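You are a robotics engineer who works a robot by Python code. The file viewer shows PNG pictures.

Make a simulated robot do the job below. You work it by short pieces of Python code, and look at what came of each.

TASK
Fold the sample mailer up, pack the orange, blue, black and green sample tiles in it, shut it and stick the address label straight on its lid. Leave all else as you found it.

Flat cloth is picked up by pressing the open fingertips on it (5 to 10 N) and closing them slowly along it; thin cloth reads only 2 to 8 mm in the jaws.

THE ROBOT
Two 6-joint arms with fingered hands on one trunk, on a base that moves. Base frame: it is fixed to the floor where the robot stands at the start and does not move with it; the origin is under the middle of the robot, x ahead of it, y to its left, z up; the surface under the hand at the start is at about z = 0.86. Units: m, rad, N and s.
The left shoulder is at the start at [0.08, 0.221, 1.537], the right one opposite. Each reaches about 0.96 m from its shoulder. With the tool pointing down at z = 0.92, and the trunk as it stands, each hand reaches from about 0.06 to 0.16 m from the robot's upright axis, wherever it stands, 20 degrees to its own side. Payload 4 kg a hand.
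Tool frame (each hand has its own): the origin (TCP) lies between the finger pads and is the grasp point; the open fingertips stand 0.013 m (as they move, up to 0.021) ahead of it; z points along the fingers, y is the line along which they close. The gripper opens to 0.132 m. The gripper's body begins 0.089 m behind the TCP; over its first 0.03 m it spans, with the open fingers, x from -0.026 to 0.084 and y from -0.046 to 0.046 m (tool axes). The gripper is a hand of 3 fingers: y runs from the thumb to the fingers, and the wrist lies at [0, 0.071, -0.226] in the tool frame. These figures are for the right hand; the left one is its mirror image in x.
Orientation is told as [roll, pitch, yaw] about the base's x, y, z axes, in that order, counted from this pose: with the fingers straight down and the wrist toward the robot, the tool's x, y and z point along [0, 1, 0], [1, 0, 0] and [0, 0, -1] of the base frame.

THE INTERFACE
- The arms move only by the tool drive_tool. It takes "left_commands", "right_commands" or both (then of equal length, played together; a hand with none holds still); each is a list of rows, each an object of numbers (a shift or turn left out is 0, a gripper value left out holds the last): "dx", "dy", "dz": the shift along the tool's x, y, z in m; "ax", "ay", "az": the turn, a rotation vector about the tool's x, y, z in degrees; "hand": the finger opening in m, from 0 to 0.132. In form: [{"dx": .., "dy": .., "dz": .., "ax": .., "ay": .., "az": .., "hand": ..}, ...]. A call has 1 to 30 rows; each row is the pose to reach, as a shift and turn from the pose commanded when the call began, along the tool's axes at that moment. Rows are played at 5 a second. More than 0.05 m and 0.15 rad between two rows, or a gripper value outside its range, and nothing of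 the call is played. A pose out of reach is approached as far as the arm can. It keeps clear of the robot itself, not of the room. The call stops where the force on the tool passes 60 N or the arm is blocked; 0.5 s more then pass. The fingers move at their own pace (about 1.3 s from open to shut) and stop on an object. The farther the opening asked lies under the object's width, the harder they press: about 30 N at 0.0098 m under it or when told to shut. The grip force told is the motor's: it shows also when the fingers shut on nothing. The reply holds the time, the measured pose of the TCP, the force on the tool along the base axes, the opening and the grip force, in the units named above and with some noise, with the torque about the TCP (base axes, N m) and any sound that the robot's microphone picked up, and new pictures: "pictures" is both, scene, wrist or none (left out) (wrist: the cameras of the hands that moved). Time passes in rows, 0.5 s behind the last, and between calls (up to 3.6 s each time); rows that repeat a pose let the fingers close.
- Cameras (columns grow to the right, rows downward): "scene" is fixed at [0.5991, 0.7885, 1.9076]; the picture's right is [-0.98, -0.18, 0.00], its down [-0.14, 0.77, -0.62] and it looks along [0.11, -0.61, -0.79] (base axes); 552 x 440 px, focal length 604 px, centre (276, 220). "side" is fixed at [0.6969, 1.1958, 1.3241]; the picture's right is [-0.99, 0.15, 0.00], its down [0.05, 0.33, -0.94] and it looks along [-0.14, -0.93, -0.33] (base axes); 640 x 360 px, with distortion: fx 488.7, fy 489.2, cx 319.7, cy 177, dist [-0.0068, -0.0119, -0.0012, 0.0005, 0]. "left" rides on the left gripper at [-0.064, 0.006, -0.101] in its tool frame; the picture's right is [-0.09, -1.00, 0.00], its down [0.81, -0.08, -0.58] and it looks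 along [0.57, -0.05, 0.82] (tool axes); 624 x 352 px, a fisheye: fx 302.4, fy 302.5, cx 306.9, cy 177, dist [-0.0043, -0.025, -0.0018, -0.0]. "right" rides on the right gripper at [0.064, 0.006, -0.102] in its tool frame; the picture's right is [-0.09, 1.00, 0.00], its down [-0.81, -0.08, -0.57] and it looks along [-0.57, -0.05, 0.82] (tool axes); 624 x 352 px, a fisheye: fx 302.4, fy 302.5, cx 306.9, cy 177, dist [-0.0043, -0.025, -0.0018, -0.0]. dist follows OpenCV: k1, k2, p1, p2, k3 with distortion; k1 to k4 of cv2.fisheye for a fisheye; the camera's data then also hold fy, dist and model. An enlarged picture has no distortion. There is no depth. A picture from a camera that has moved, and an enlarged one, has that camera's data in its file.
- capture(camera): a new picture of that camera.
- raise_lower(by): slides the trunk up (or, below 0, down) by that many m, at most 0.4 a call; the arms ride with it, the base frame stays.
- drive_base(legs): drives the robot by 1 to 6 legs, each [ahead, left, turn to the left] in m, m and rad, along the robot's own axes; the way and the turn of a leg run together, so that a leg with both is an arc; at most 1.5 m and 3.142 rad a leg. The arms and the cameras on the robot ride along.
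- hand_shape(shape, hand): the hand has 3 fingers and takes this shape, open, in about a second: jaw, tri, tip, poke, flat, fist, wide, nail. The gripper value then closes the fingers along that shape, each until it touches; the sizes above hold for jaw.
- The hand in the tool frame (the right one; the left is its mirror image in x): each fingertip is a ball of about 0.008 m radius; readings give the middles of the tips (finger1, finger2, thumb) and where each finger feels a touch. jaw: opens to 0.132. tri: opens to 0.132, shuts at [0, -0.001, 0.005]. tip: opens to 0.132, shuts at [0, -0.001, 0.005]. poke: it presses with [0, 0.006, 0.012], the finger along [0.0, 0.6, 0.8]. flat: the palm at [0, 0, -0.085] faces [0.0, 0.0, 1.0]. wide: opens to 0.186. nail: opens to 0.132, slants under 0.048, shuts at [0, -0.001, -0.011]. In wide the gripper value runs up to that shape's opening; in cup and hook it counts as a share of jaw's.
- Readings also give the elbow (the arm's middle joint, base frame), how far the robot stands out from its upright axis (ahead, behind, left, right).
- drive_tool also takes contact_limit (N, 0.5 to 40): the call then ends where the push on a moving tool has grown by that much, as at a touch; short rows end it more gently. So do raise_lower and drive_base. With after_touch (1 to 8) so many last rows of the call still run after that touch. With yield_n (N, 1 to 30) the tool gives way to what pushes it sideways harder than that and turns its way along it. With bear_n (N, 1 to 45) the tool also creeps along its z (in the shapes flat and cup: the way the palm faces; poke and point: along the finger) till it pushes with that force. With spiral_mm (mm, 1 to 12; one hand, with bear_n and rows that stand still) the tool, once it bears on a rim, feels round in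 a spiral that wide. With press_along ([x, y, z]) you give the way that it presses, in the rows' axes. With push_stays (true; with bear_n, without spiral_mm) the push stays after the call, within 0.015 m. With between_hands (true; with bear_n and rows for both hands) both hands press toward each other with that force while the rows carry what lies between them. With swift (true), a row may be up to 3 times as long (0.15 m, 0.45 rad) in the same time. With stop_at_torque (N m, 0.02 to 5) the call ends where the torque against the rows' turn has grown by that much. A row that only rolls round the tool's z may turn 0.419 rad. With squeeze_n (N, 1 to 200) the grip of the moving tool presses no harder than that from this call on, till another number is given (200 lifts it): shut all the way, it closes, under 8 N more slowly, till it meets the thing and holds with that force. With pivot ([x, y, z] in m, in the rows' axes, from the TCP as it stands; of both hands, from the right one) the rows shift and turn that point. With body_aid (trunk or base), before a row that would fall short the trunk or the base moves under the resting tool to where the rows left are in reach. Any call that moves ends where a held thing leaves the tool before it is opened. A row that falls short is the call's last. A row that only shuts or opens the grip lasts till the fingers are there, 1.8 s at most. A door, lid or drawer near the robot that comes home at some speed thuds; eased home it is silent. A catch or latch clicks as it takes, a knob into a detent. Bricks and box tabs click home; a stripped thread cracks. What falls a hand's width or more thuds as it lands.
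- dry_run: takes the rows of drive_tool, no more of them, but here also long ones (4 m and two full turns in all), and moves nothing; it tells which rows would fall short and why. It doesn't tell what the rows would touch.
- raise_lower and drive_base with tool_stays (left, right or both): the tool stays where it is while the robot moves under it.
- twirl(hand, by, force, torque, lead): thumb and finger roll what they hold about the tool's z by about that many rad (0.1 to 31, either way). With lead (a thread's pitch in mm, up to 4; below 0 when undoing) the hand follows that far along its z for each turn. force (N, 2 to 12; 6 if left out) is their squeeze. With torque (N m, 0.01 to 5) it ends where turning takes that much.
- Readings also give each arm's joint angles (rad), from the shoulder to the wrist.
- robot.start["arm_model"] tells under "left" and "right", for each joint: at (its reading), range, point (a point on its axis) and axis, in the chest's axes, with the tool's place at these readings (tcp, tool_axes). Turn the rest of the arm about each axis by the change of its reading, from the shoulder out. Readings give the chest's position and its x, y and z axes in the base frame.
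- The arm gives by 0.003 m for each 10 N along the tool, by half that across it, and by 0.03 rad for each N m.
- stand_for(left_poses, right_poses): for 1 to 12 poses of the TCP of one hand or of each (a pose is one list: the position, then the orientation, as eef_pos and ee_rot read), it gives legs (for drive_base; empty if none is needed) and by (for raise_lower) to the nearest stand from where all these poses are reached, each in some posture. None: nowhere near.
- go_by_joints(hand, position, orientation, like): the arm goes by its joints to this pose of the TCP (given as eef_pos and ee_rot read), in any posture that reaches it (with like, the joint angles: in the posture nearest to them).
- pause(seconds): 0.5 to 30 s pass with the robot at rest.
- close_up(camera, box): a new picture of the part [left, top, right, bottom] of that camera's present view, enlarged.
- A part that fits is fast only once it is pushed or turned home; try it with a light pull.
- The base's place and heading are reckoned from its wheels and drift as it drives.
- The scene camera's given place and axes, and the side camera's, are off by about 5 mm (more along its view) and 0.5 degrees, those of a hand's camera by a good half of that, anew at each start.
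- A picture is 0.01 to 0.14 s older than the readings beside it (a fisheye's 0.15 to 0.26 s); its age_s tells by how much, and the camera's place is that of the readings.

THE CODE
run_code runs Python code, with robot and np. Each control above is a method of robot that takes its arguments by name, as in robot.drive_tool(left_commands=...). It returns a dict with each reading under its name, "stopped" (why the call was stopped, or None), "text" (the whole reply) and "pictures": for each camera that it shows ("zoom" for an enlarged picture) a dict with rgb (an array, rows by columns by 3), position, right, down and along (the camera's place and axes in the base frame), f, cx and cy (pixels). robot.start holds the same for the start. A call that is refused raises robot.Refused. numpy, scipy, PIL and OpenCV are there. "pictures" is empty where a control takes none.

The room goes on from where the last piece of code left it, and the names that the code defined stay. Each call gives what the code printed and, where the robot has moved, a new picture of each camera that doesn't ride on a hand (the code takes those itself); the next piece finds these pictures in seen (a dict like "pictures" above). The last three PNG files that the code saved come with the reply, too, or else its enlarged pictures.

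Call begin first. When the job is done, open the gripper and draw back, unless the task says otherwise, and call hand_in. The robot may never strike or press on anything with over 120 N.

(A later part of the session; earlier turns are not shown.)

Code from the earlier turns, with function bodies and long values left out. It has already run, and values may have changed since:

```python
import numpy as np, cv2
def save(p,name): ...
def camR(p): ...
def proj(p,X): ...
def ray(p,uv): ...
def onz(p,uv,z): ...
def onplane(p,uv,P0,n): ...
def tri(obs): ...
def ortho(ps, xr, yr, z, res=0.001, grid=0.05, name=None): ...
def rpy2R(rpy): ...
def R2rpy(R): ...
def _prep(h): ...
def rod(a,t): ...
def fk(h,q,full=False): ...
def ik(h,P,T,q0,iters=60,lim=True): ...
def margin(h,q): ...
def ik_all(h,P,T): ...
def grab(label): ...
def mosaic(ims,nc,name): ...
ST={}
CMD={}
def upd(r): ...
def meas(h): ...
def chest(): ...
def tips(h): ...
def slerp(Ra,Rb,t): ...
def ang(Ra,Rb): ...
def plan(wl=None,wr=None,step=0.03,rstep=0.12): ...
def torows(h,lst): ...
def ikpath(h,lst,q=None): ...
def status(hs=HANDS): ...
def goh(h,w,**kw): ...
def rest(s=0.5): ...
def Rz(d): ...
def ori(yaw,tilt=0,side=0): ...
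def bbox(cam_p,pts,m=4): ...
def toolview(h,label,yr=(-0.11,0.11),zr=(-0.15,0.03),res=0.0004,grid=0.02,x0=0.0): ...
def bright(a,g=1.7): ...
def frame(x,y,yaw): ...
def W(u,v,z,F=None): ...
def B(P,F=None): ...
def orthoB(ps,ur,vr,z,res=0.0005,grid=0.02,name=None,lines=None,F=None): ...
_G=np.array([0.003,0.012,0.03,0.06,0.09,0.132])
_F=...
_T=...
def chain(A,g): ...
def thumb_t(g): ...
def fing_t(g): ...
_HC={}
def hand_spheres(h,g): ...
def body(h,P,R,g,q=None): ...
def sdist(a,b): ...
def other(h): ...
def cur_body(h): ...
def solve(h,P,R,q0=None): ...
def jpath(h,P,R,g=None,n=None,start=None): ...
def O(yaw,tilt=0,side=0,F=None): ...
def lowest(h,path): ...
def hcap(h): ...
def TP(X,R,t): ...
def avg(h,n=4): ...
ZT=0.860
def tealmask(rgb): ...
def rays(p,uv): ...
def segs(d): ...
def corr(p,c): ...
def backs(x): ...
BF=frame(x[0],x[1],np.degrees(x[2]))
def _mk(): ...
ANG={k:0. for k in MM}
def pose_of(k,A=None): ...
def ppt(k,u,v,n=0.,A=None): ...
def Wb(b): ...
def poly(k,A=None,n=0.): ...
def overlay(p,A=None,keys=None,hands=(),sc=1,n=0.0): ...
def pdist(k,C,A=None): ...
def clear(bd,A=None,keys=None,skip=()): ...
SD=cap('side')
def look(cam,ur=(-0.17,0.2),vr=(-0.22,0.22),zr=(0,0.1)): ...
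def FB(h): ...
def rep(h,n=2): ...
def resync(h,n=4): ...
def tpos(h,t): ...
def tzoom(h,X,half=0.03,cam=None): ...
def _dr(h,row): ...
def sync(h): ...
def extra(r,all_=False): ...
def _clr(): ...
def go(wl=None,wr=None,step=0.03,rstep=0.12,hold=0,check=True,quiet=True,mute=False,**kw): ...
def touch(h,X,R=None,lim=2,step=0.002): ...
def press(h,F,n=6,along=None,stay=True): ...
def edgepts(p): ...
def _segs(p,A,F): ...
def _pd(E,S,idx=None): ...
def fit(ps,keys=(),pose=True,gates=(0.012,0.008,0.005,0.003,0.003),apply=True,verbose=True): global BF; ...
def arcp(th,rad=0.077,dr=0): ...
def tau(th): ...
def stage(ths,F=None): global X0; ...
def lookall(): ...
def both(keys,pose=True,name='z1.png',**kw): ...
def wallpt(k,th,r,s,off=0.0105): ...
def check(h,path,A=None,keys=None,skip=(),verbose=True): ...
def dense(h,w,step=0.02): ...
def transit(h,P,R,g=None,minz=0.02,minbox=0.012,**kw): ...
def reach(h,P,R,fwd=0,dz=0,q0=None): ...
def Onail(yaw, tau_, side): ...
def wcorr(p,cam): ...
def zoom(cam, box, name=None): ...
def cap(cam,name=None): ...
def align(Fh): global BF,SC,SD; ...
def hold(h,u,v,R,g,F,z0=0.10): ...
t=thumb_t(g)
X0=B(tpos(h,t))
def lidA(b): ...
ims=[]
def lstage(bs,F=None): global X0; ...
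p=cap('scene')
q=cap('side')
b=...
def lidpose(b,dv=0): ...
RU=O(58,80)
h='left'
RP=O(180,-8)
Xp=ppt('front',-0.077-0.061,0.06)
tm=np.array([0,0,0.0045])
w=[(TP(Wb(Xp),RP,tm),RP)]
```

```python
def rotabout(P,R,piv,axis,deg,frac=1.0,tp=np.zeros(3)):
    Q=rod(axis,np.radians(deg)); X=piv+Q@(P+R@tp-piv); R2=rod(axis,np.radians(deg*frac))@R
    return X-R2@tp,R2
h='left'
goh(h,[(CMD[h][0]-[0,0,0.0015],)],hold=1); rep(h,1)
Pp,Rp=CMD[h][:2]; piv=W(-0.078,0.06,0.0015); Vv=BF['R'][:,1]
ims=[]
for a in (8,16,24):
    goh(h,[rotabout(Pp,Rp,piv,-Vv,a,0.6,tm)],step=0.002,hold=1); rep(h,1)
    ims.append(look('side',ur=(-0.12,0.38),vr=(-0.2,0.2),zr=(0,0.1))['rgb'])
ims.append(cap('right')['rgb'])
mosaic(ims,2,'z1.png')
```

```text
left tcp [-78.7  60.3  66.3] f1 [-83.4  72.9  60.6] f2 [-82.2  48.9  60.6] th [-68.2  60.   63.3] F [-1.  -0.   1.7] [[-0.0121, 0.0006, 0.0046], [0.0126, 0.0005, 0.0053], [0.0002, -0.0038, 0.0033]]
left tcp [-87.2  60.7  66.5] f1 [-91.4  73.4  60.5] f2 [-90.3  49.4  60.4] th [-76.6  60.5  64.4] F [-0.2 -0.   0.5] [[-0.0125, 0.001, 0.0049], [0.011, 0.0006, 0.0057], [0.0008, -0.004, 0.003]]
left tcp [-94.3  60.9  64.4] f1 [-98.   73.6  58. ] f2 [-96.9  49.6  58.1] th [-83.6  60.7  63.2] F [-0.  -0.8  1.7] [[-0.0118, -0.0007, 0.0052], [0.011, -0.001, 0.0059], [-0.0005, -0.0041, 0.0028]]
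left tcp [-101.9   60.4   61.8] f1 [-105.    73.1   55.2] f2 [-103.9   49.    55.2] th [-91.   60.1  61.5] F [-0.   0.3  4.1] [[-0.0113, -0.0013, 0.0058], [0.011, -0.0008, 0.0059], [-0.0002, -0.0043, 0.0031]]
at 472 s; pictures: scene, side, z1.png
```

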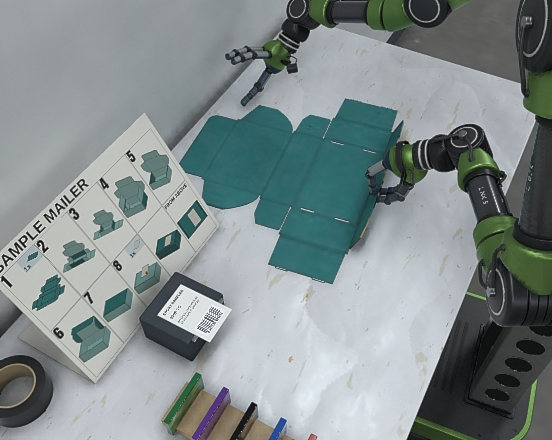

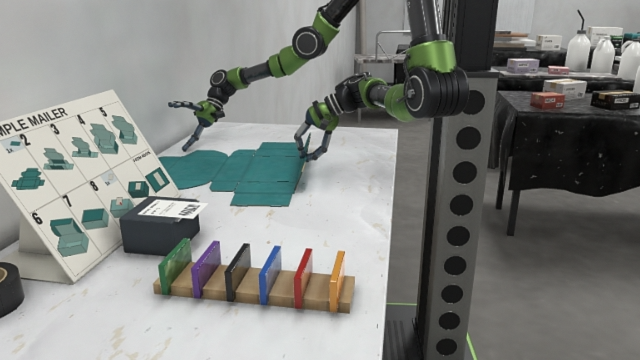

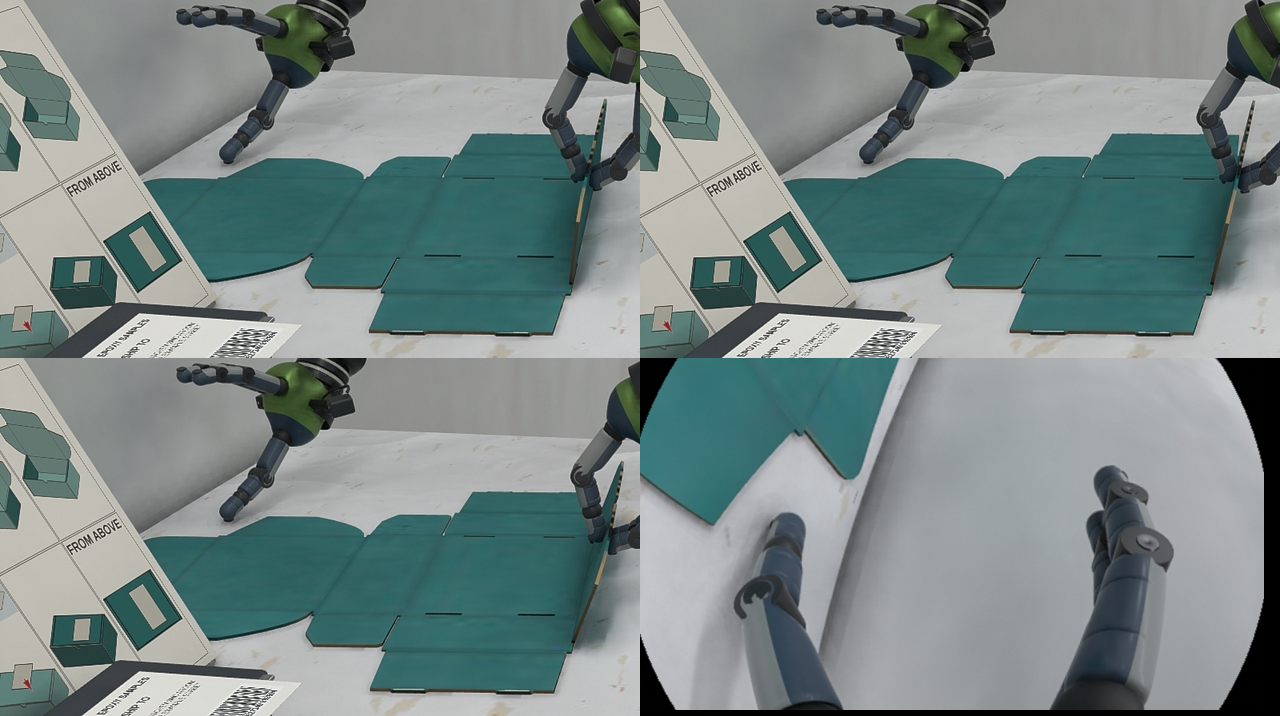

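```python
ims=[]
for a in (32,40,48):
    goh(h,[rotabout(Pp,Rp,piv,-Vv,a,0.6,tm)],step=0.002,hold=1); P,T,F=rep(h,3)
    r_=B(T.mean(0))-[-0.078,0,0.0015]; f=F@BF['R']; print('moment %.3f'%(r_[2]*f[0]-r_[0]*f[2]),'tq',np.array(ST['left_torque'])@BF['R'])
    ims.append(look('side',ur=(-0.15,0.38),vr=(-0.2,0.2),zr=(0,0.1))['rgb'])
ims.append(cap('right')['rgb'])
mosaic(ims,2,'z1.png')
```

```text
left tcp [-110.    61.    57.6] f1 [-112.6   73.6   50.7] f2 [-111.4   49.6   51. ] th [-100.4   61.    60. ] F [-0.   1.   2.9] [[-0.0127, -0.0007, 0.0042], [0.0108, -0.001, 0.0048], [-0.0003, -0.004, 0.0037]]
moment 0.088 tq [ 0.0305 -0.0554 -0.01  ]
left tcp [-116.8   61.9   53. ] f1 [-118.8   74.6   45.9] f2 [-117.7   50.6   46.2] th [-107.4   62.    56.1] F [ 0.4 -0.8  2.4] [[-0.0112, -0.0003, 0.0045], [0.0116, -0.0007, 0.0051], [-0.0001, -0.0042, 0.0039]]
moment 0.106 tq [ 0.0295  0.0054 -0.04  ]
left tcp [-123.    61.3   47.4] f1 [-124.3   73.9   40.2] f2 [-123.4   49.9   40.6] th [-113.9   61.3   51.3] F [-0.9  0.9  3.6] [[-0.0121, 0.0, 0.0041], [0.0116, -0.0006, 0.0054], [0.0008, -0.004, 0.0043]]
moment 0.118 tq [ 0.0564 -0.0303 -0.05  ]
at 481 s; pictures: scene, side, z1.png
```

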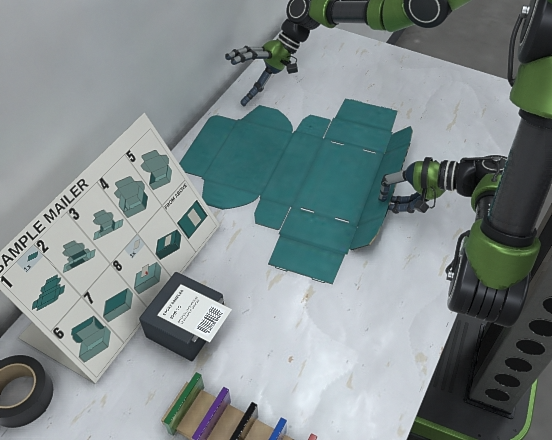

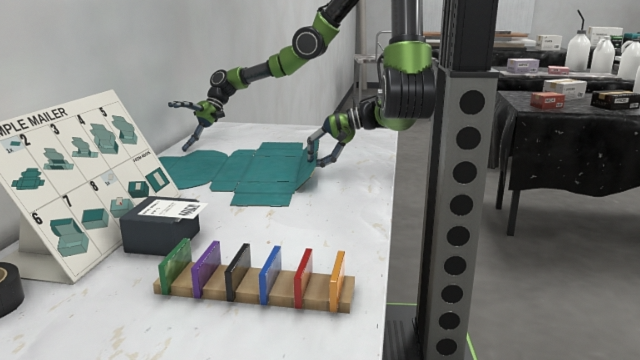

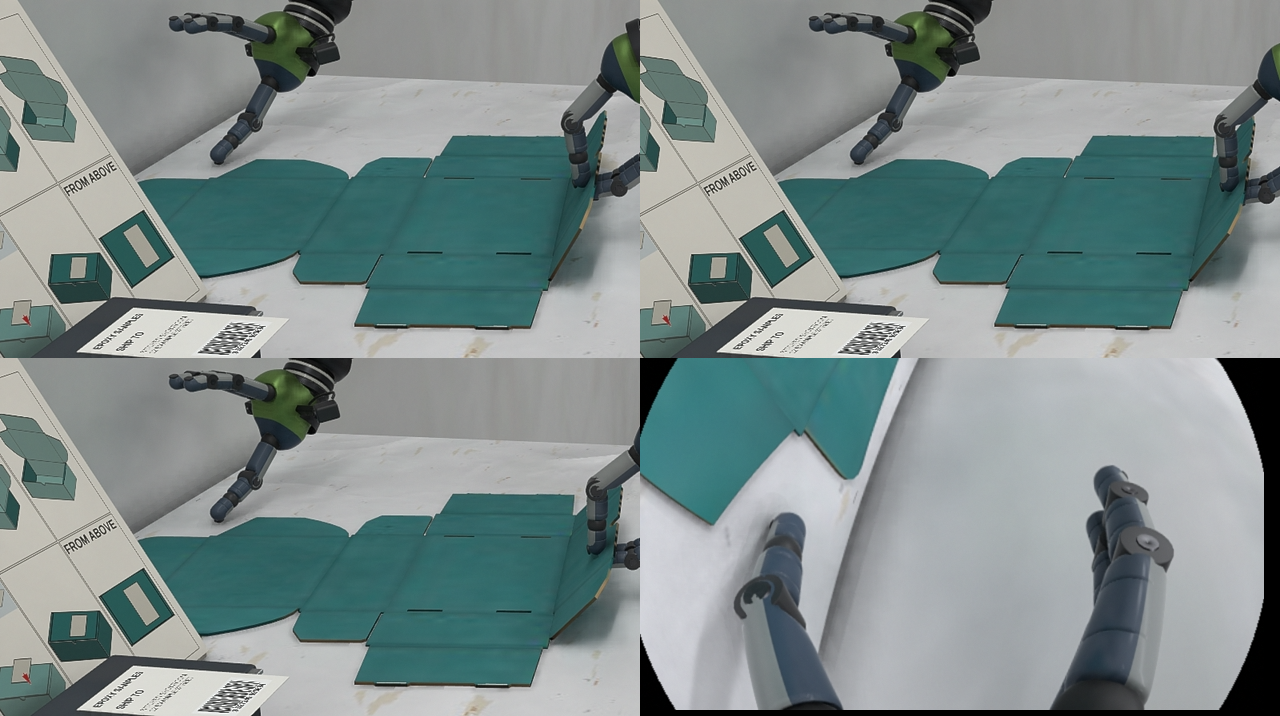

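```python
h='left'
goh(h,[rotabout(Pp,Rp,piv,-Vv,a,0.6,tm) for a in (42,36,30)],step=0.003,hold=1); rep(h,1)
goh(h,[(None,None,0.045)],hold=3,squeeze_n=200)
goh(h,[(CMD[h][0]-CMD[h][1][:,2]*0.06,)])
ANG['front']=62; both(['front'],name='z2.png')
goh('right',[(CMD['right'][0]+BF['R']@np.array([-0.06,-0.10,0.08]),)])
# left hand side-on to the side camera
P=np.array([0.60,0.55,1.12]); d=SD['position']-P; d/=np.linalg.norm(d)
R=ori(np.degrees(np.arctan2(d[1],d[0]))-90,45,np.degrees(np.arcsin(d[2])))
print(solve('left',P,R))
w=jpath('left',P,R,0.1); check('left',w); print(np.round([B(x[0]) for x in w[::4]],2))
```

```text
left tcp [-108.5   60.8   59. ] f1 [-111.2   73.4   52.2] f2 [-110.4   48.7   51.5] th [-98.9  60.8  61.1] F [ 0.3 -0.2  0.2] [[-0.0118, -0.0004, 0.0041], [0.0112, -0.0005, 0.005], [-0.0002, -0.0031, 0.0043]]
fit: shift [1.8 1.3] dyaw 0.36 {'front': 60.4} n [(470, 520), (648, 649)] rms 0.75
[ 1.4641  0.2519  0.      1.9802  0.0357 -1.9245 -1.3905]
left ik err 0.0000 margin 0.08 other arm 0.209 wrist upper box (0.0054, 'front', 'ftip') low 0.074
[[-0.13  0.06  0.11]
 [-0.09  0.09  0.1 ]
 [-0.05  0.12  0.1 ]
 [-0.    0.17  0.1 ]
 [ 0.04  0.24  0.11]
 [ 0.06  0.33  0.13]
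 [ 0.05  0.44  0.16]
 [ 0.01  0.55  0.19]
 [-0.07  0.65  0.23]]
at 490 s; pictures: scene, side, z2.png
```

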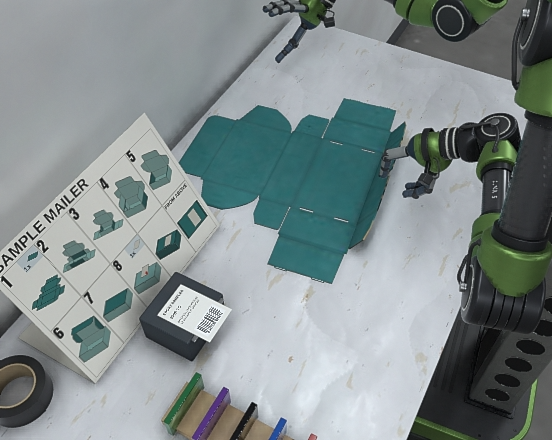

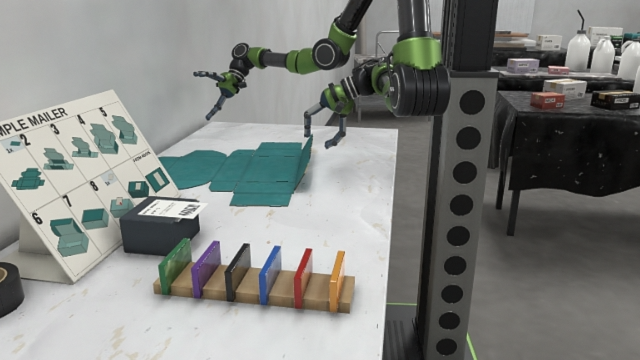

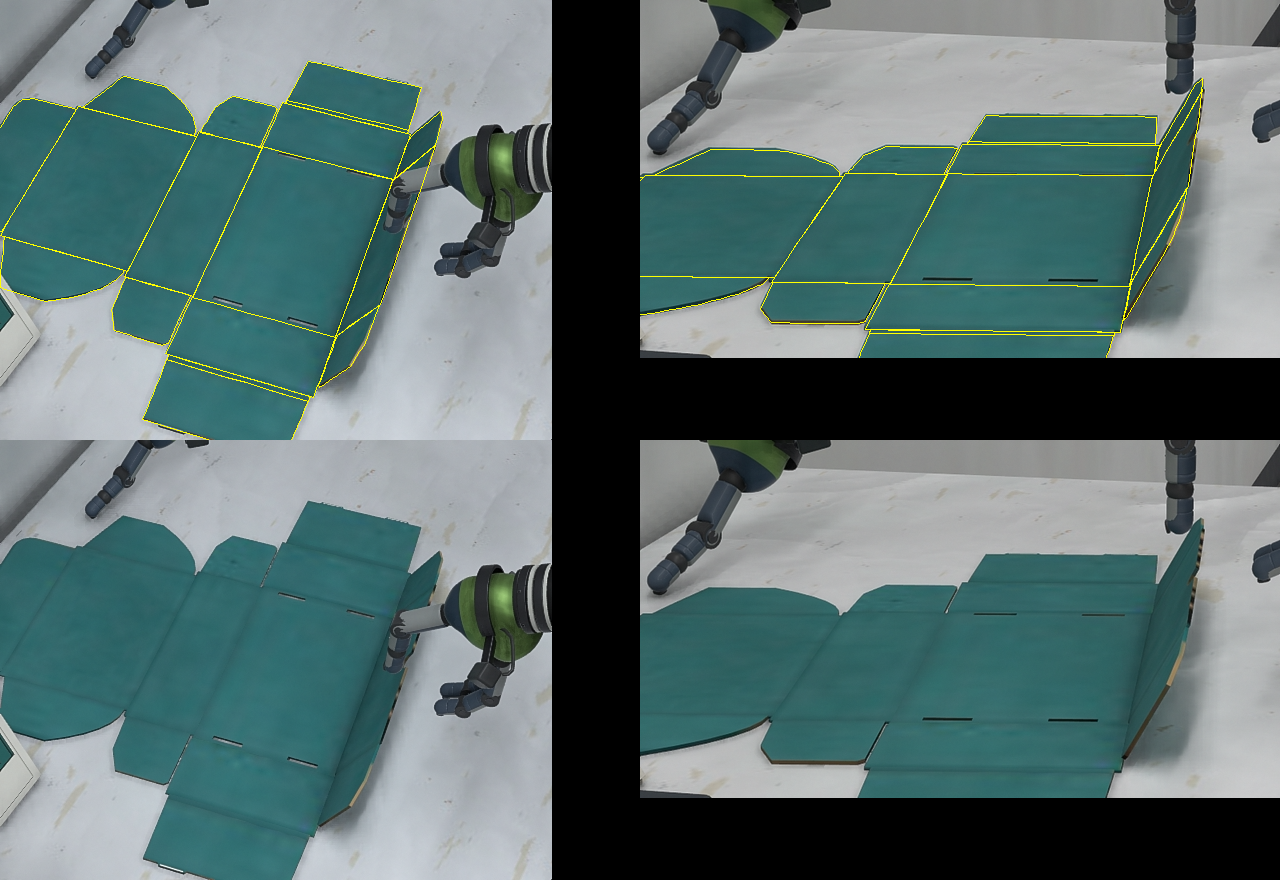

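```python
goh('left',[(CMD['left'][0]+[0,0,0.04],)])
h='right'
P=W(0.12,-0.28,0.17); d=SD['position']-P; d/=np.linalg.norm(d)
R=ori(np.degrees(np.arctan2(d[1],d[0]))-90,45,np.degrees(np.arcsin(d[2])))
transit(h,P,R,0.132,hold=1)
upd(robot.hand_shape(shape='wide',hand=h)); CMD[h]=CMD[h][:2]+(0.186,)
ims=[]; sd0=SD
for g in (0.186,0.165,0.14):
    goh(h,[(None,None,g)],hold=3,check=False); print(g,ST['right_fingertips']); ims.append(bright(toolview(h,'wide %.3f'%g,yr=(-0.125,0.125),zr=(-0.12,0.03),res=0.0003),1.3))
mosaic(ims,2,'z1.png')
a=zoom('scene',[130,260,330,440]); b=zoom('side',[110,185,370,330]); mosaic([a['rgb'],b['rgb']],2,'z2.png'); PA,PB=a,b
```

```text
Traceback (most recent call last):
  File "code55", line 6, in <module>
    transit(h,P,R,0.132,hold=1)
    ~~~~~~~^^^^^^^^^^^^^^^^^^^^
  File "code41", line 11, in transit
    w=jpath(h,P,R,g); e,o,c,lo=check(h,w,verbose=False)
RuntimeError: right target not reachable
at 491 s; pictures: scene, side
```

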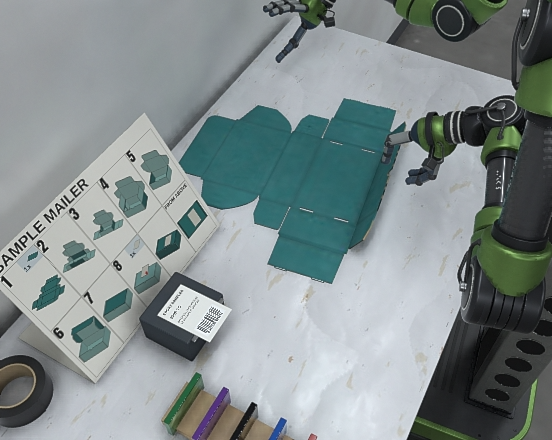

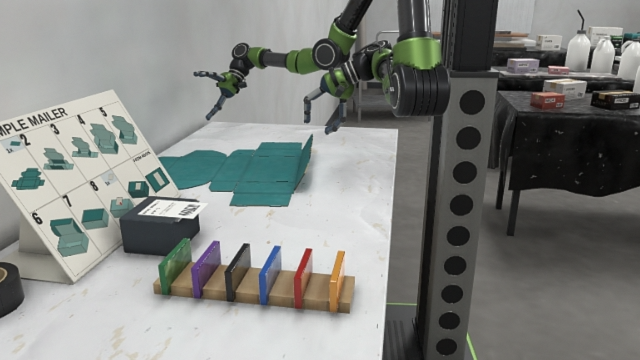

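```python
h='right'
P=W(0.16,-0.28,0.17); d=SD['position']-P; d/=np.linalg.norm(d)
R=ori(np.degrees(np.arctan2(d[1],d[0]))-90,65,np.degrees(np.arcsin(d[2])))
transit(h,P,R,0.132,hold=1)
upd(robot.hand_shape(shape='wide',hand=h)); CMD[h]=CMD[h][:2]+(0.186,)
ims=[]; sd0=SD
for g in (0.186,0.165,0.14):
    goh(h,[(None,None,g)],hold=3,check=False); print(g,ST['right_fingertips']); ims.append(bright(toolview(h,'wide %.3f'%g,yr=(-0.125,0.125),zr=(-0.12,0.03),res=0.0003),1.3))
mosaic(ims,2,'z1.png')
a=zoom('scene',[130,260,330,440]); b=zoom('side',[110,185,370,330]); mosaic([a['rgb'],b['rgb']],2,'z2.png'); PA,PB=a,b
```

```text
0.186 [[0.0114, 0.1021, -0.0129], [-0.0119, 0.1022, -0.0133], [0.0001, -0.1021, -0.0142]]
0.165 [[0.0126, 0.0905, -0.0052], [-0.0117, 0.0911, -0.0057], [0.0, -0.0909, -0.007]]
0.14 [[0.0114, 0.0778, 0.0034], [-0.0125, 0.0781, 0.0031], [-0.0008, -0.0788, 0.0013]]
at 499 s; pictures: scene, side, z1.png, z2.png
```

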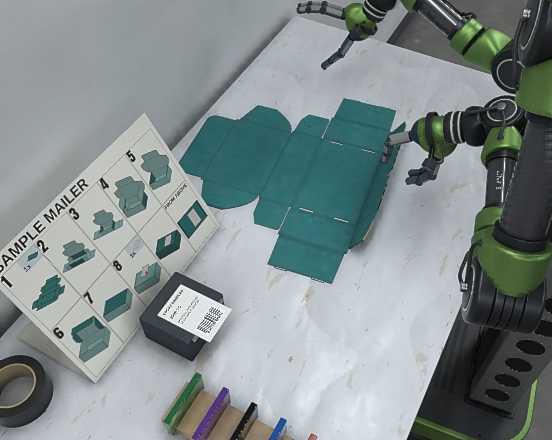

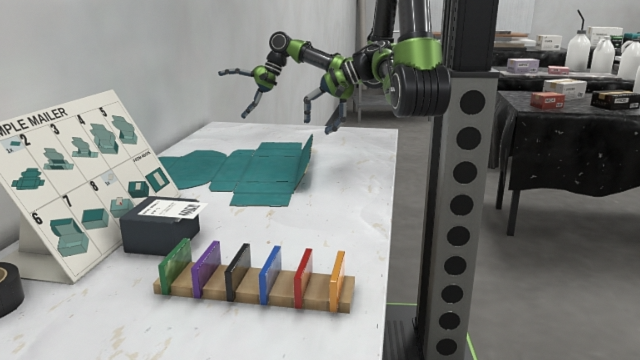

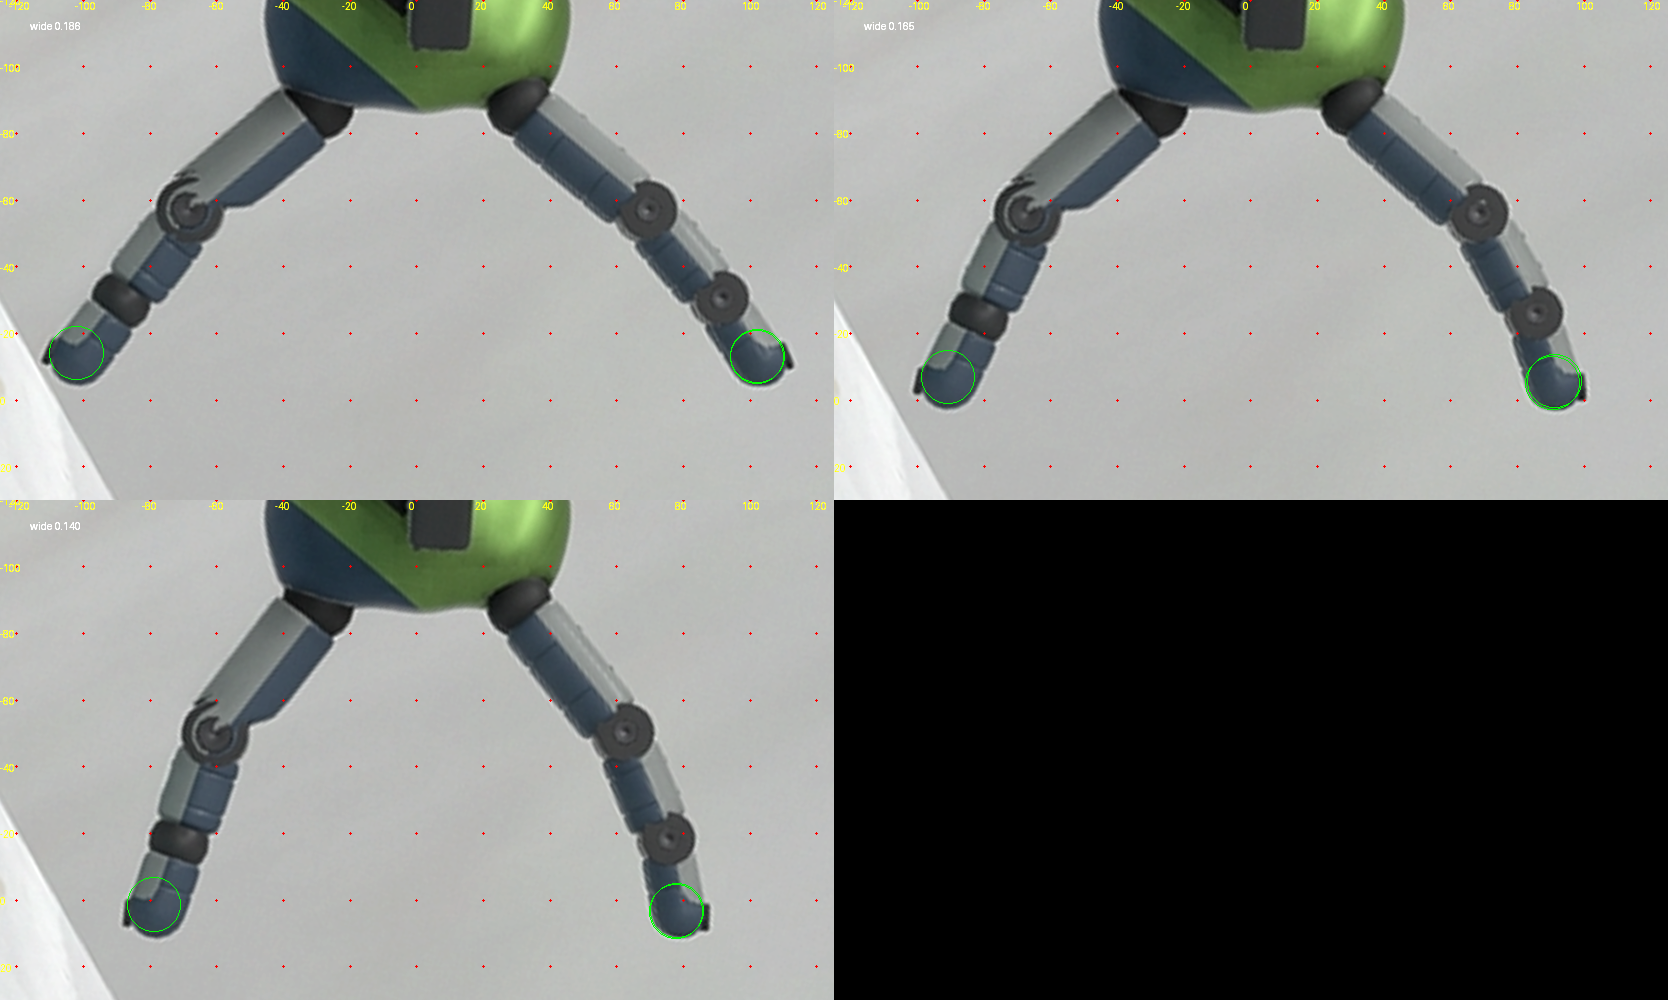

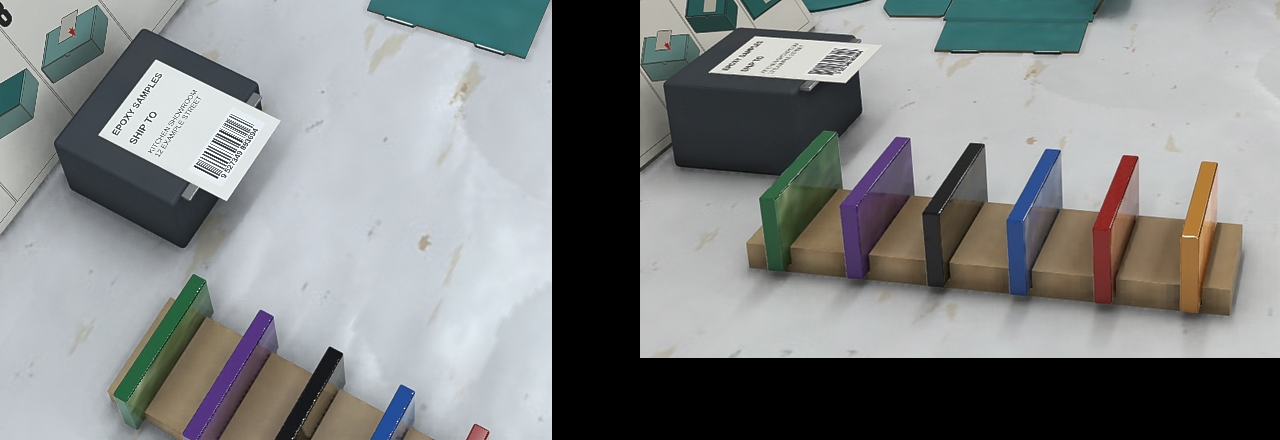

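```python
for nm,a,b in(('disp back-left top',(55,143),(25,78)),('disp back-right top',(142,30),(96,30)),('disp front-left bot',(186,247),(175,176)),('green far top',(192,276),(182,131)),('green near top',(115,399),(121,197)),('purple far',(261,310),(257,138)),('black far',(330,348),(330,143)),('blue far',(400,385),(407,150)),('label tip L',(226,201),(203,83)),('label tip R',(280,119),(243,45)),('label back L',(99,136),(68,71)),('label back R',(155,60),(110,40))):
    X,rs=tri([(PA,a),(PB,b)]); print(nm,np.round(B(X),4),'%.4f'%rs[0])
_G=np.r_[_G,0.14,0.165,0.186]
_F=np.r_[_F,np.array([[[29,-92],[62,-50],[75,-19],[78,3]],[[29,-92],[68,-56],[86,-26],[91,-5.5]],[[29,-92],[69,-57],[91,-31],[102,-13]]])/1000]
_T=np.r_[_T,np.array([[[-31,-91],[-61,-50],[-71,-18],[-78.8,1.3]],[[-31,-91],[-67,-56],[-81,-25],[-91,-7]],[[-31,-91],[-68,-57],[-88,-31],[-102,-14]]])/1000]
_HC.clear(); print(BF)
```

```text
disp back-left top [0.2264 0.5225 0.0788] 0.0008
disp back-right top [0.2137 0.4056 0.0719] 0.0009
disp front-left bot [0.1185 0.5331 0.0014] 0.0038
green far top [0.0903 0.5763 0.0624] 0.0004
green near top [0.1013 0.6749 0.0637] 0.0009
purple far [0.0344 0.5817 0.0602] 0.0001
black far [-0.0211  0.5909  0.0617] 0.0004
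blue far [-0.0762  0.598   0.0606] 0.0007
label tip L [0.0886 0.52   0.0752] 0.0009
label tip R [0.0773 0.4436 0.0755] 0.0003
label back L [0.1993 0.5052 0.0774] 0.0011
label back R [0.1928 0.4273 0.0716] 0.0019
{'o': array([ 0.6281, -0.1742,  0.    ]), 'yaw': np.float64(-10.012970289679242), 'R': array([[ 0.9848,  0.1739,  0.    ],
       [-0.1739,  0.9848, -0.    ],
       [-0.    ,  0.    ,  1.    ]])}
at 499 s; pictures: none, as the robot has not moved
```

```python
def mkbox(c,half,R): return (np.array(c),np.array(half),R)
Rt=Rz(BF['yaw']-7.5)
b0,b1,b2=W(0.203,0.238,0),W(0.265,0.641,0),W(0.356,0.207,0.263)
e1=(b1-b0)/np.linalg.norm(b1-b0); e2=b2-b0; e2-=e1*(e1@e2); L2=np.linalg.norm(e2); e2/=L2
OBS={'disp':mkbox(W(0.155,0.472,0.039),(0.08,0.062,0.039),Rt),'rack':mkbox(W(-0.045,0.645,0.032),(0.165,0.055,0.032),Rt),
     'board':mkbox((b0+b1)/2+e2*L2/2,(0.21,L2/2,0.004),np.stack([e1,e2,np.cross(e1,e2)],1)),
     'wall':mkbox(W(0.392+0.5,-0.03-0.065,0.5),(0.5,2,1),Rt)}
def obsdist(bd,keys=None):
    C,Rr,N=bd; o=[]
    for k in (keys or OBS):
        c,hf,R=OBS[k]; d=np.linalg.norm(np.maximum(np.abs((C-c)@R)-hf,0),axis=1)-Rr; i=d.argmin(); o.append((round(float(d[i]),4),k,str(N[i])))
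    return min(o)
def check(h,path,A=None,keys=None,skip=(),verbose=True):
    qs,w,mm=ikpath(h,path); ob=cur_body(other(h)); o=(9,); c=(9,); lo=9; e=(9,)
    for x,q in zip(path,qs):
        bd=body(h,*x,q); o=min(o,sdist(bd,ob)); c=min(c,clear(bd,A,keys,skip)[0]); lo=min(lo,(bd[0][:,2]-bd[1]).min()-ZT); e=min(e,obsdist(bd))
    if verbose: print(h,'ik err %.4f margin %.2f'%(w,mm),'| other arm %.3f %s %s'%o,'| box',c,'| obs',e,'| low %.3f'%lo)
    return w,min(o[0],e[0]+0.005),c[0],lo
transit('left',W(-0.04,0.015,0.13),O(90),0.132)
hold('left',-0.035,0.015,O(90),0.132,30)
fit([lookall(),look('side')],['front'])
h='right'; g=0.186; t=thumb_t(g); nc=np.array([-0.005,-0.1122,-0.0127])
def Olean(lam,sd): return Onail(-90,24-lam,sd)
for lam in (-5,0,10,18):
    R=Olean(lam,42); P=TP(W(0.34,-0.105,0.0),R,nc); bd=body(h,P,R,g)
    print(lam,reach(h,P,R),'ball',B(P+R@t),'f2',B(P+R@(fing_t(g)+[-0.012,0,0])),obsdist(bd),clear(bd,skip=('ttip','t2'))[0])
```

```text
left tcp [-34.9  13.7  12.9] f1 [-23.1  88.5   7.8] f2 [-47.2  89.    7.9] th [-33.8 -62.2   9.3] F [-3.2  4.6 31.1] [[-0.0111, 0.0782, 0.0112], [0.0121, 0.0788, 0.009], [0.0006, -0.0764, 0.0105]]
fit: shift [-0.  -0.3] dyaw -0.00 {'front': 60.4} n [(453, 505), (608, 616)] rms 0.70
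-5 0.99 ball [ 0.3396 -0.1133  0.0079] f2 [ 0.2651 -0.2922  0.0727] (0.0372, 'wall', 'ttip') (0.0214, 'tuck', 't1')
0 0.96 ball [ 0.3401 -0.1138  0.0073] f2 [ 0.2763 -0.3006  0.0603] (0.0367, 'wall', 'ttip') (0.0221, 'tuck', 't1')
10 0.82 ball [ 0.3412 -0.1146  0.0061] f2 [ 0.2999 -0.3128  0.034 ] (0.0329, 'wall', 'ftip') (0.0237, 'tuck', 't1')
18 0.6 ball [ 0.3421 -0.115   0.0051] f2 [ 0.3196 -0.318   0.0122] (0.0127, 'wall', 'ftip') (0.0251, 'tuck', 't1')
at 517 s; pictures: scene, side, 1035_zoom.png, 1036_zoom.png
```

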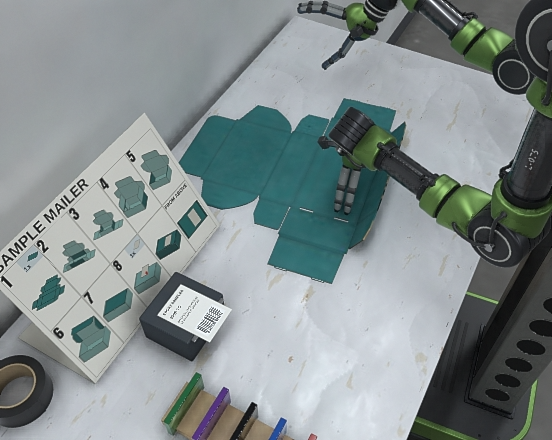

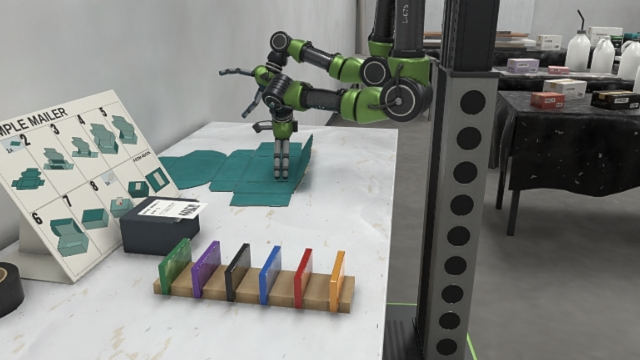

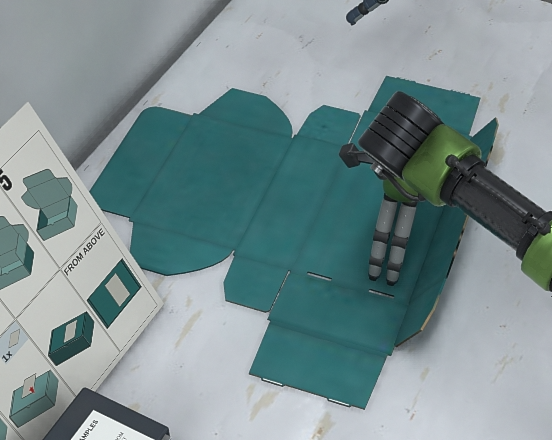

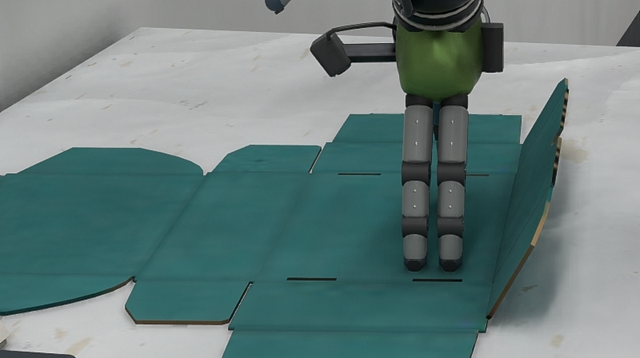

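```python
h='right'; UT=0.332; SDV=42; Vv=BF['R'][:,1]; U=BF['R'][:,0]
R=Olean(-3,SDV)
transit(h,TP(W(UT-0.05,-0.13,0.07),R,nc),R,0.186)
goh(h,[(TP(W(UT,-0.111,0.008),R,nc),R)],hold=1); rest(); print(sync(h))
print(touch(h,TP(W(UT,-0.111,-0.005),R,nc),step=0.001,lim=1.5)); rep(h)
X=B(tpos(h,nc)); print(X); X[2]-=0.002
goh(h,[(TP(W(UT,-0.111,X[2]),R,nc),R)],step=0.001,hold=1); rep(h)
goh(h,[(TP(W(UT,-0.1055,X[2]),R,nc),R)],step=0.001,hold=1); rep(h)
press(h,6,along=Vv,stay=False,n=8); P,T,F=rep(h)
X=B(tpos(h,nc)); print(X); ims=[tzoom(h,T[2],0.02)['rgb']]
def vpush(w,F,hold=1,step=0.01):
    return goh(h,w,step=step,hold=hold,bear_n=F,press_along=[float(v) for v in CMD[h][1].T@Vv])
for lams in ((0,3,6),(9,12,15)):
    vpush([(TP(Wb(X),Olean(l,SDV),nc),Olean(l,SDV)) for l in lams],6,hold=2); X=B(tpos(h,nc)); P,T,F=rep(h); ims.append(tzoom(h,T[2],0.02)['rgb']); print(X)
mosaic(ims,3,'z1.png')
```

```text
(array([ 0.3,  0.5, -1.2]), 0.0045)
True
right tcp [ 310.3 -217.6   33.8] f1 [ 281.6 -302.5   83.7] f2 [ 264.2 -302.3   68.4] th [ 332.7 -120.3    8.7] F [0.1 0.2 0.6] 
[ 0.3319 -0.1108  0.001 ]
right tcp [ 309.5 -218.1   33.1] f1 [ 280.8 -303.4   82.3] f2 [ 263.4 -303.1   66.9] th [ 331.4 -118.2    8.4] F [ 0.1 -0.8  2.8] [None, None, [-0.0047, -0.1123, -0.0122]]
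right tcp [ 309.9 -212.2   33.3] f1 [ 281.2 -297.7   82.2] f2 [ 263.8 -297.3   66.8] th [ 331.5 -114.7    9.2] F [-0.9 -3.   4. ] [None, None, [-0.0057, -0.112, -0.0127]]
right tcp [ 310.  -211.6   33.5] f1 [ 280.5 -296.5   82.9] f2 [ 263.2 -296.2   67.5] th [ 332.  -113.3    9.2] F [ 1.1 -5.1  3.3] [None, None, [-0.0057, -0.1137, -0.0146]]
[ 0.3317 -0.1031 -0.0015]
right tcp [ 321.5 -211.5   19.8] f1 [ 300.2 -304.1   58.5] f2 [ 282.9 -303.6   43. ] th [ 335.5 -109.5    7. ] F [ 0.8 -6.7  4.3] [None, None, [-0.0063, -0.1105, -0.0106]]
[ 0.3317 -0.0982 -0.0011]
right tcp [ 333.4 -211.6    7. ] f1 [ 322.9 -309.8   34.4] f2 [ 305.4 -309.4   19.1] th [ 335.  -107.1    6.8] F [ 1.5 -5.4  3.5] [None, None, [-0.0053, -0.109, -0.0115]]
[ 0.3312 -0.0956 -0.0007]
at 542 s; pictures: scene, side, z1.png
```

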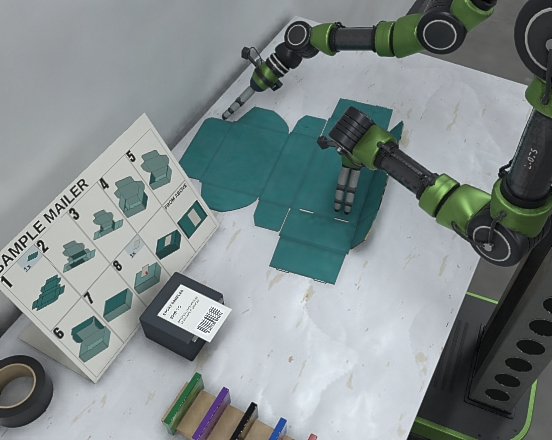

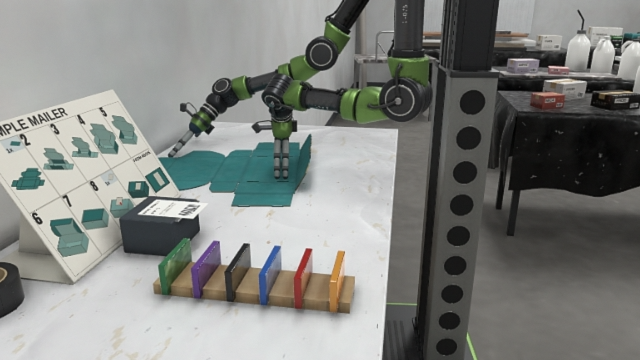

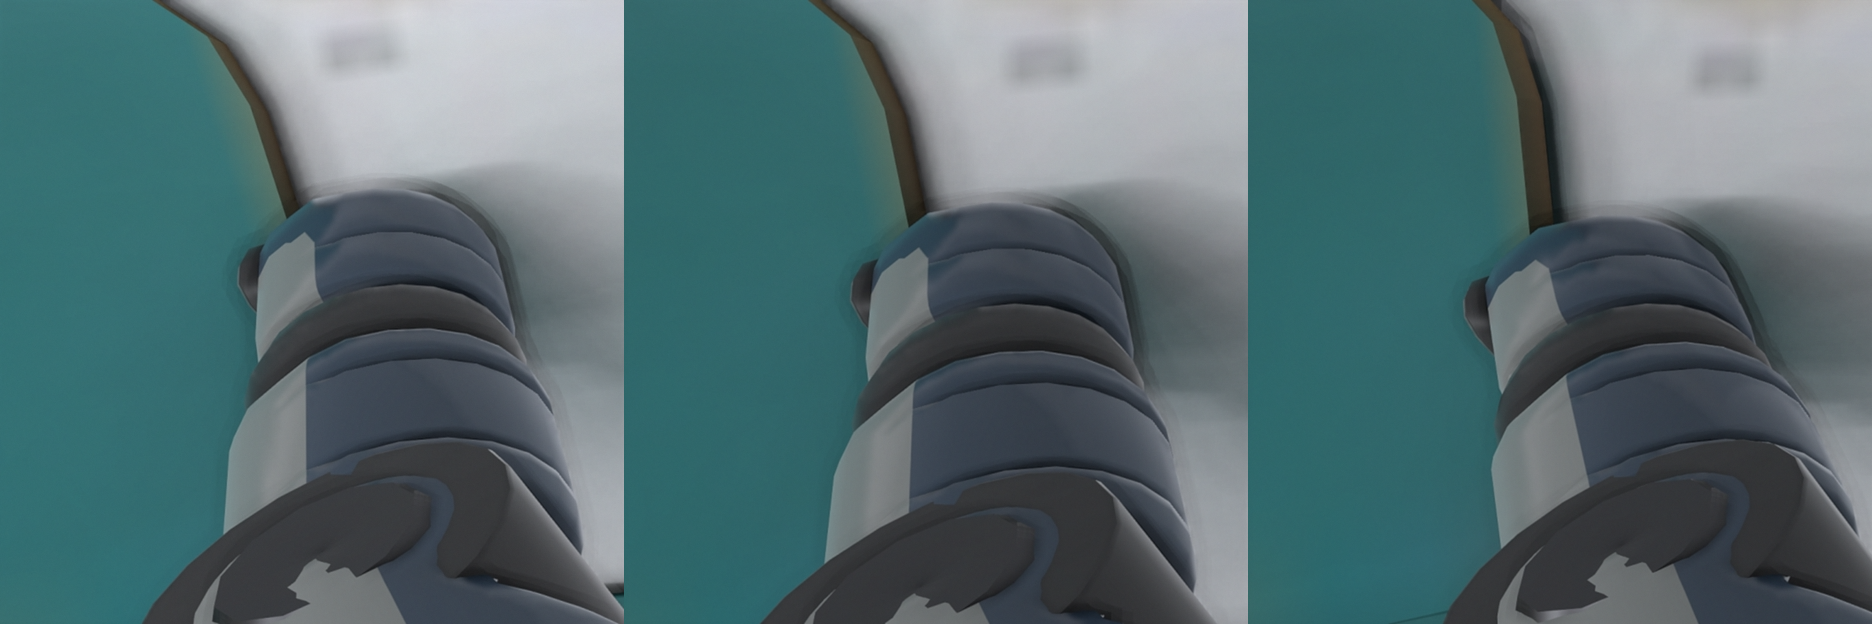

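```python
Xw=tpos(h,nc); fit([lookall(),look('side')],['front']); X=B(Xw); Vv=BF['R'][:,1]; U=BF['R'][:,0]; print(X)
def cp(du,dz,lam,sd): R=Olean(lam,sd); return (TP(Wb(X+[du,0,dz]),R,nc),R)
for a in ((0,0.01,20,40),(0,0.02,24,36),(0,0.03,28,32),(0,0.04,32,30)):
    P,R=cp(*a); bd=body(h,P,R,g); print(a,reach(h,P,R),obsdist(bd),'low %.3f'%((bd[0][:,2]-bd[1])[bd[2]=='ftip'].min()-ZT))
ims=[]
vpush([cp(0,0.002*k,15+k,42-0.4*k) for k in range(1,6)],4,hold=2); X[1]=B(tpos(h,nc))[1]; P,T,F=rep(h); ims.append(tzoom(h,T[2],0.02)['rgb']); print(X)
if (F@BF['R'])[1]<-2:
  for du in (0.004,-0.004,0.0):
    vpush([cp(du,0.010,20,40)],4,hold=1,step=0.001); X[1]=B(tpos(h,nc))[1]; P,T,F=rep(h); ims.append(tzoom(h,T[2],0.02)['rgb']); print(X)
    if (F@BF['R'])[1]>-2: break
mosaic(ims,2,'z1.png')
```

```text
fit: shift [1.9 1.4] dyaw 1.47 {'front': 60.3} n [(558, 624), (619, 619)] rms 0.73
[ 0.3267 -0.1054 -0.0007]
(0, 0.01, 20, 40) 0.64 (0.0115, 'wall', 'ftip') low 0.008
(0, 0.02, 24, 36) 0.48 (0.0011, 'wall', 'ftip') low 0.007
(0, 0.03, 28, 32) None (-0.0073, 'wall', 'ftip') low 0.005
(0, 0.04, 32, 30) None (-0.0083, 'wall', 'f2') low 0.002
right tcp [ 333.8 -217.     8.9] f1 [ 330.3 -317.1   30.9] f2 [ 312.4 -316.9   16.2] th [ 329.1 -115.1   13.7] F [-0.  -0.3  0. ] 
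[ 0.3267 -0.103  -0.0007]
at 545 s; pictures: scene, side, z1.png
```

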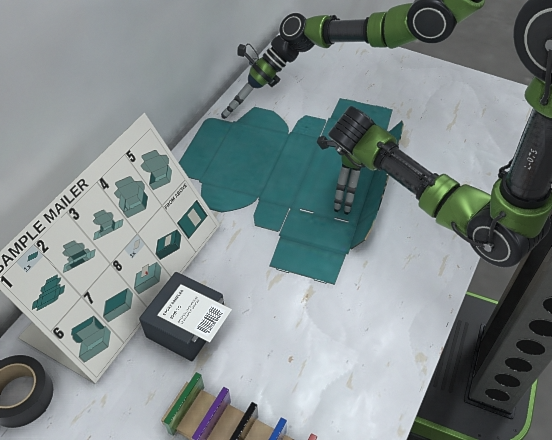

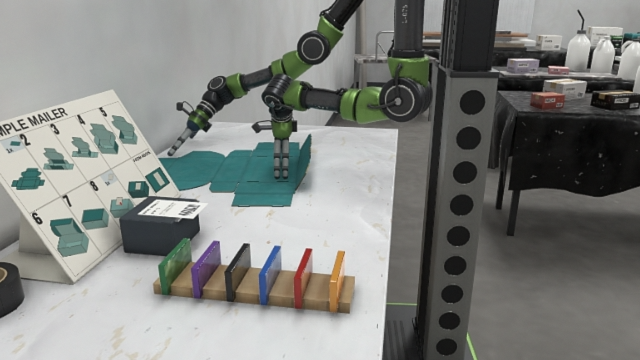

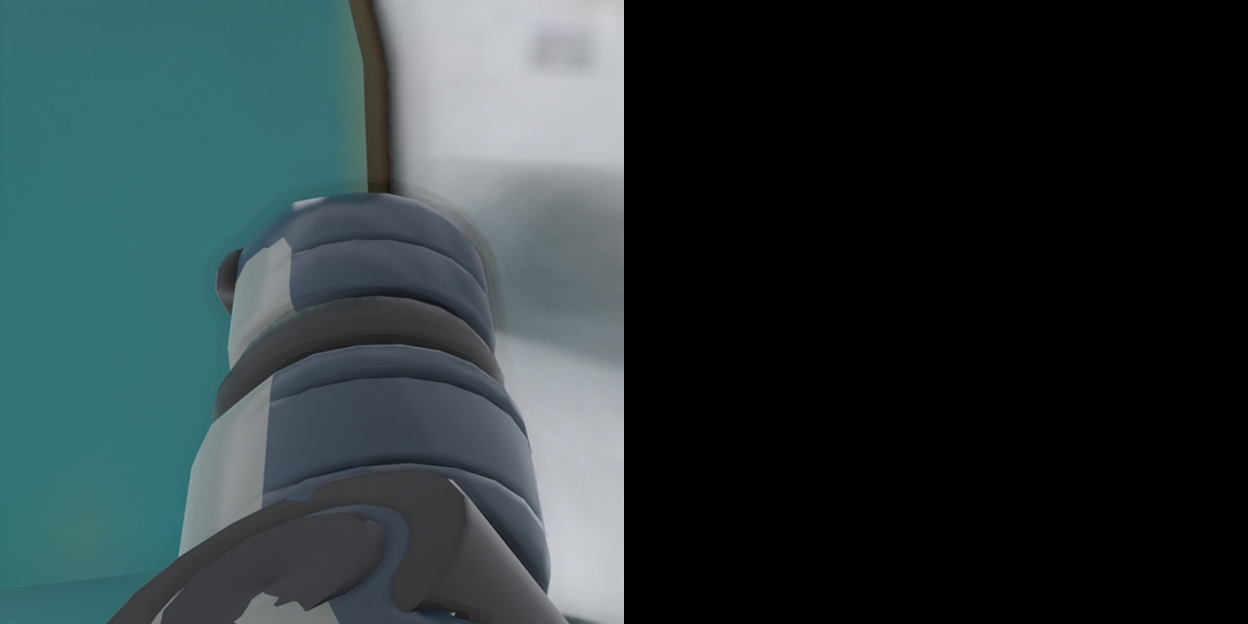

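```python
h='right'
goh(h,[(CMD[h][0]+BF['R']@np.array([-0.02,-0.01,0.02]),)],step=0.01)
R=O(-90,10,20); transit(h,W(0.12,-0.25,0.12),R,0.132)
upd(robot.hand_shape(shape='jaw',hand=h)); CMD[h]=CMD[h][:2]+(0.132,)
def unhold(h,up=0.11):
    sync(h); P=CMD[h][0]; goh(h,[(P+[0,0,0.014],)],step=0.004); goh(h,[(P+[0,0,up],)])
unhold('left',0.13)
fit([lookall(),look('side')],['front'])
t=thumb_t(0.132); R=O(90,7)
transit('left',TP(W(-0.012,0.30,0.12),R,t),R,0.132)
transit('right',W(-0.005,0.108,0.13),O(-90),0.132)
hold('right',-0.005,0.108,O(-90),0.132,28)
both(['front'],ur=(-0.15,0.2),vr=(-0.1,0.45));
```

```text
fit: shift [0.  0.2] dyaw 0.12 {'front': 60.5} n [(511, 614), (634, 634)] rms 0.79
Traceback (most recent call last):
  File "code61", line 11, in <module>
    transit('left',TP(W(-0.012,0.30,0.12),R,t),R,0.132)
    ~~~~~~~^^^^^^^^^^^^^^^^^^^^^^^^^^^^^^^^^^^^^^^^^^^^
  File "code41", line 11, in transit
    w=jpath(h,P,R,g); e,o,c,lo=check(h,w,verbose=False)
RuntimeError: left target not reachable
at 555 s; pictures: scene, side, 1140_zoom.png, 1141_zoom.png
```

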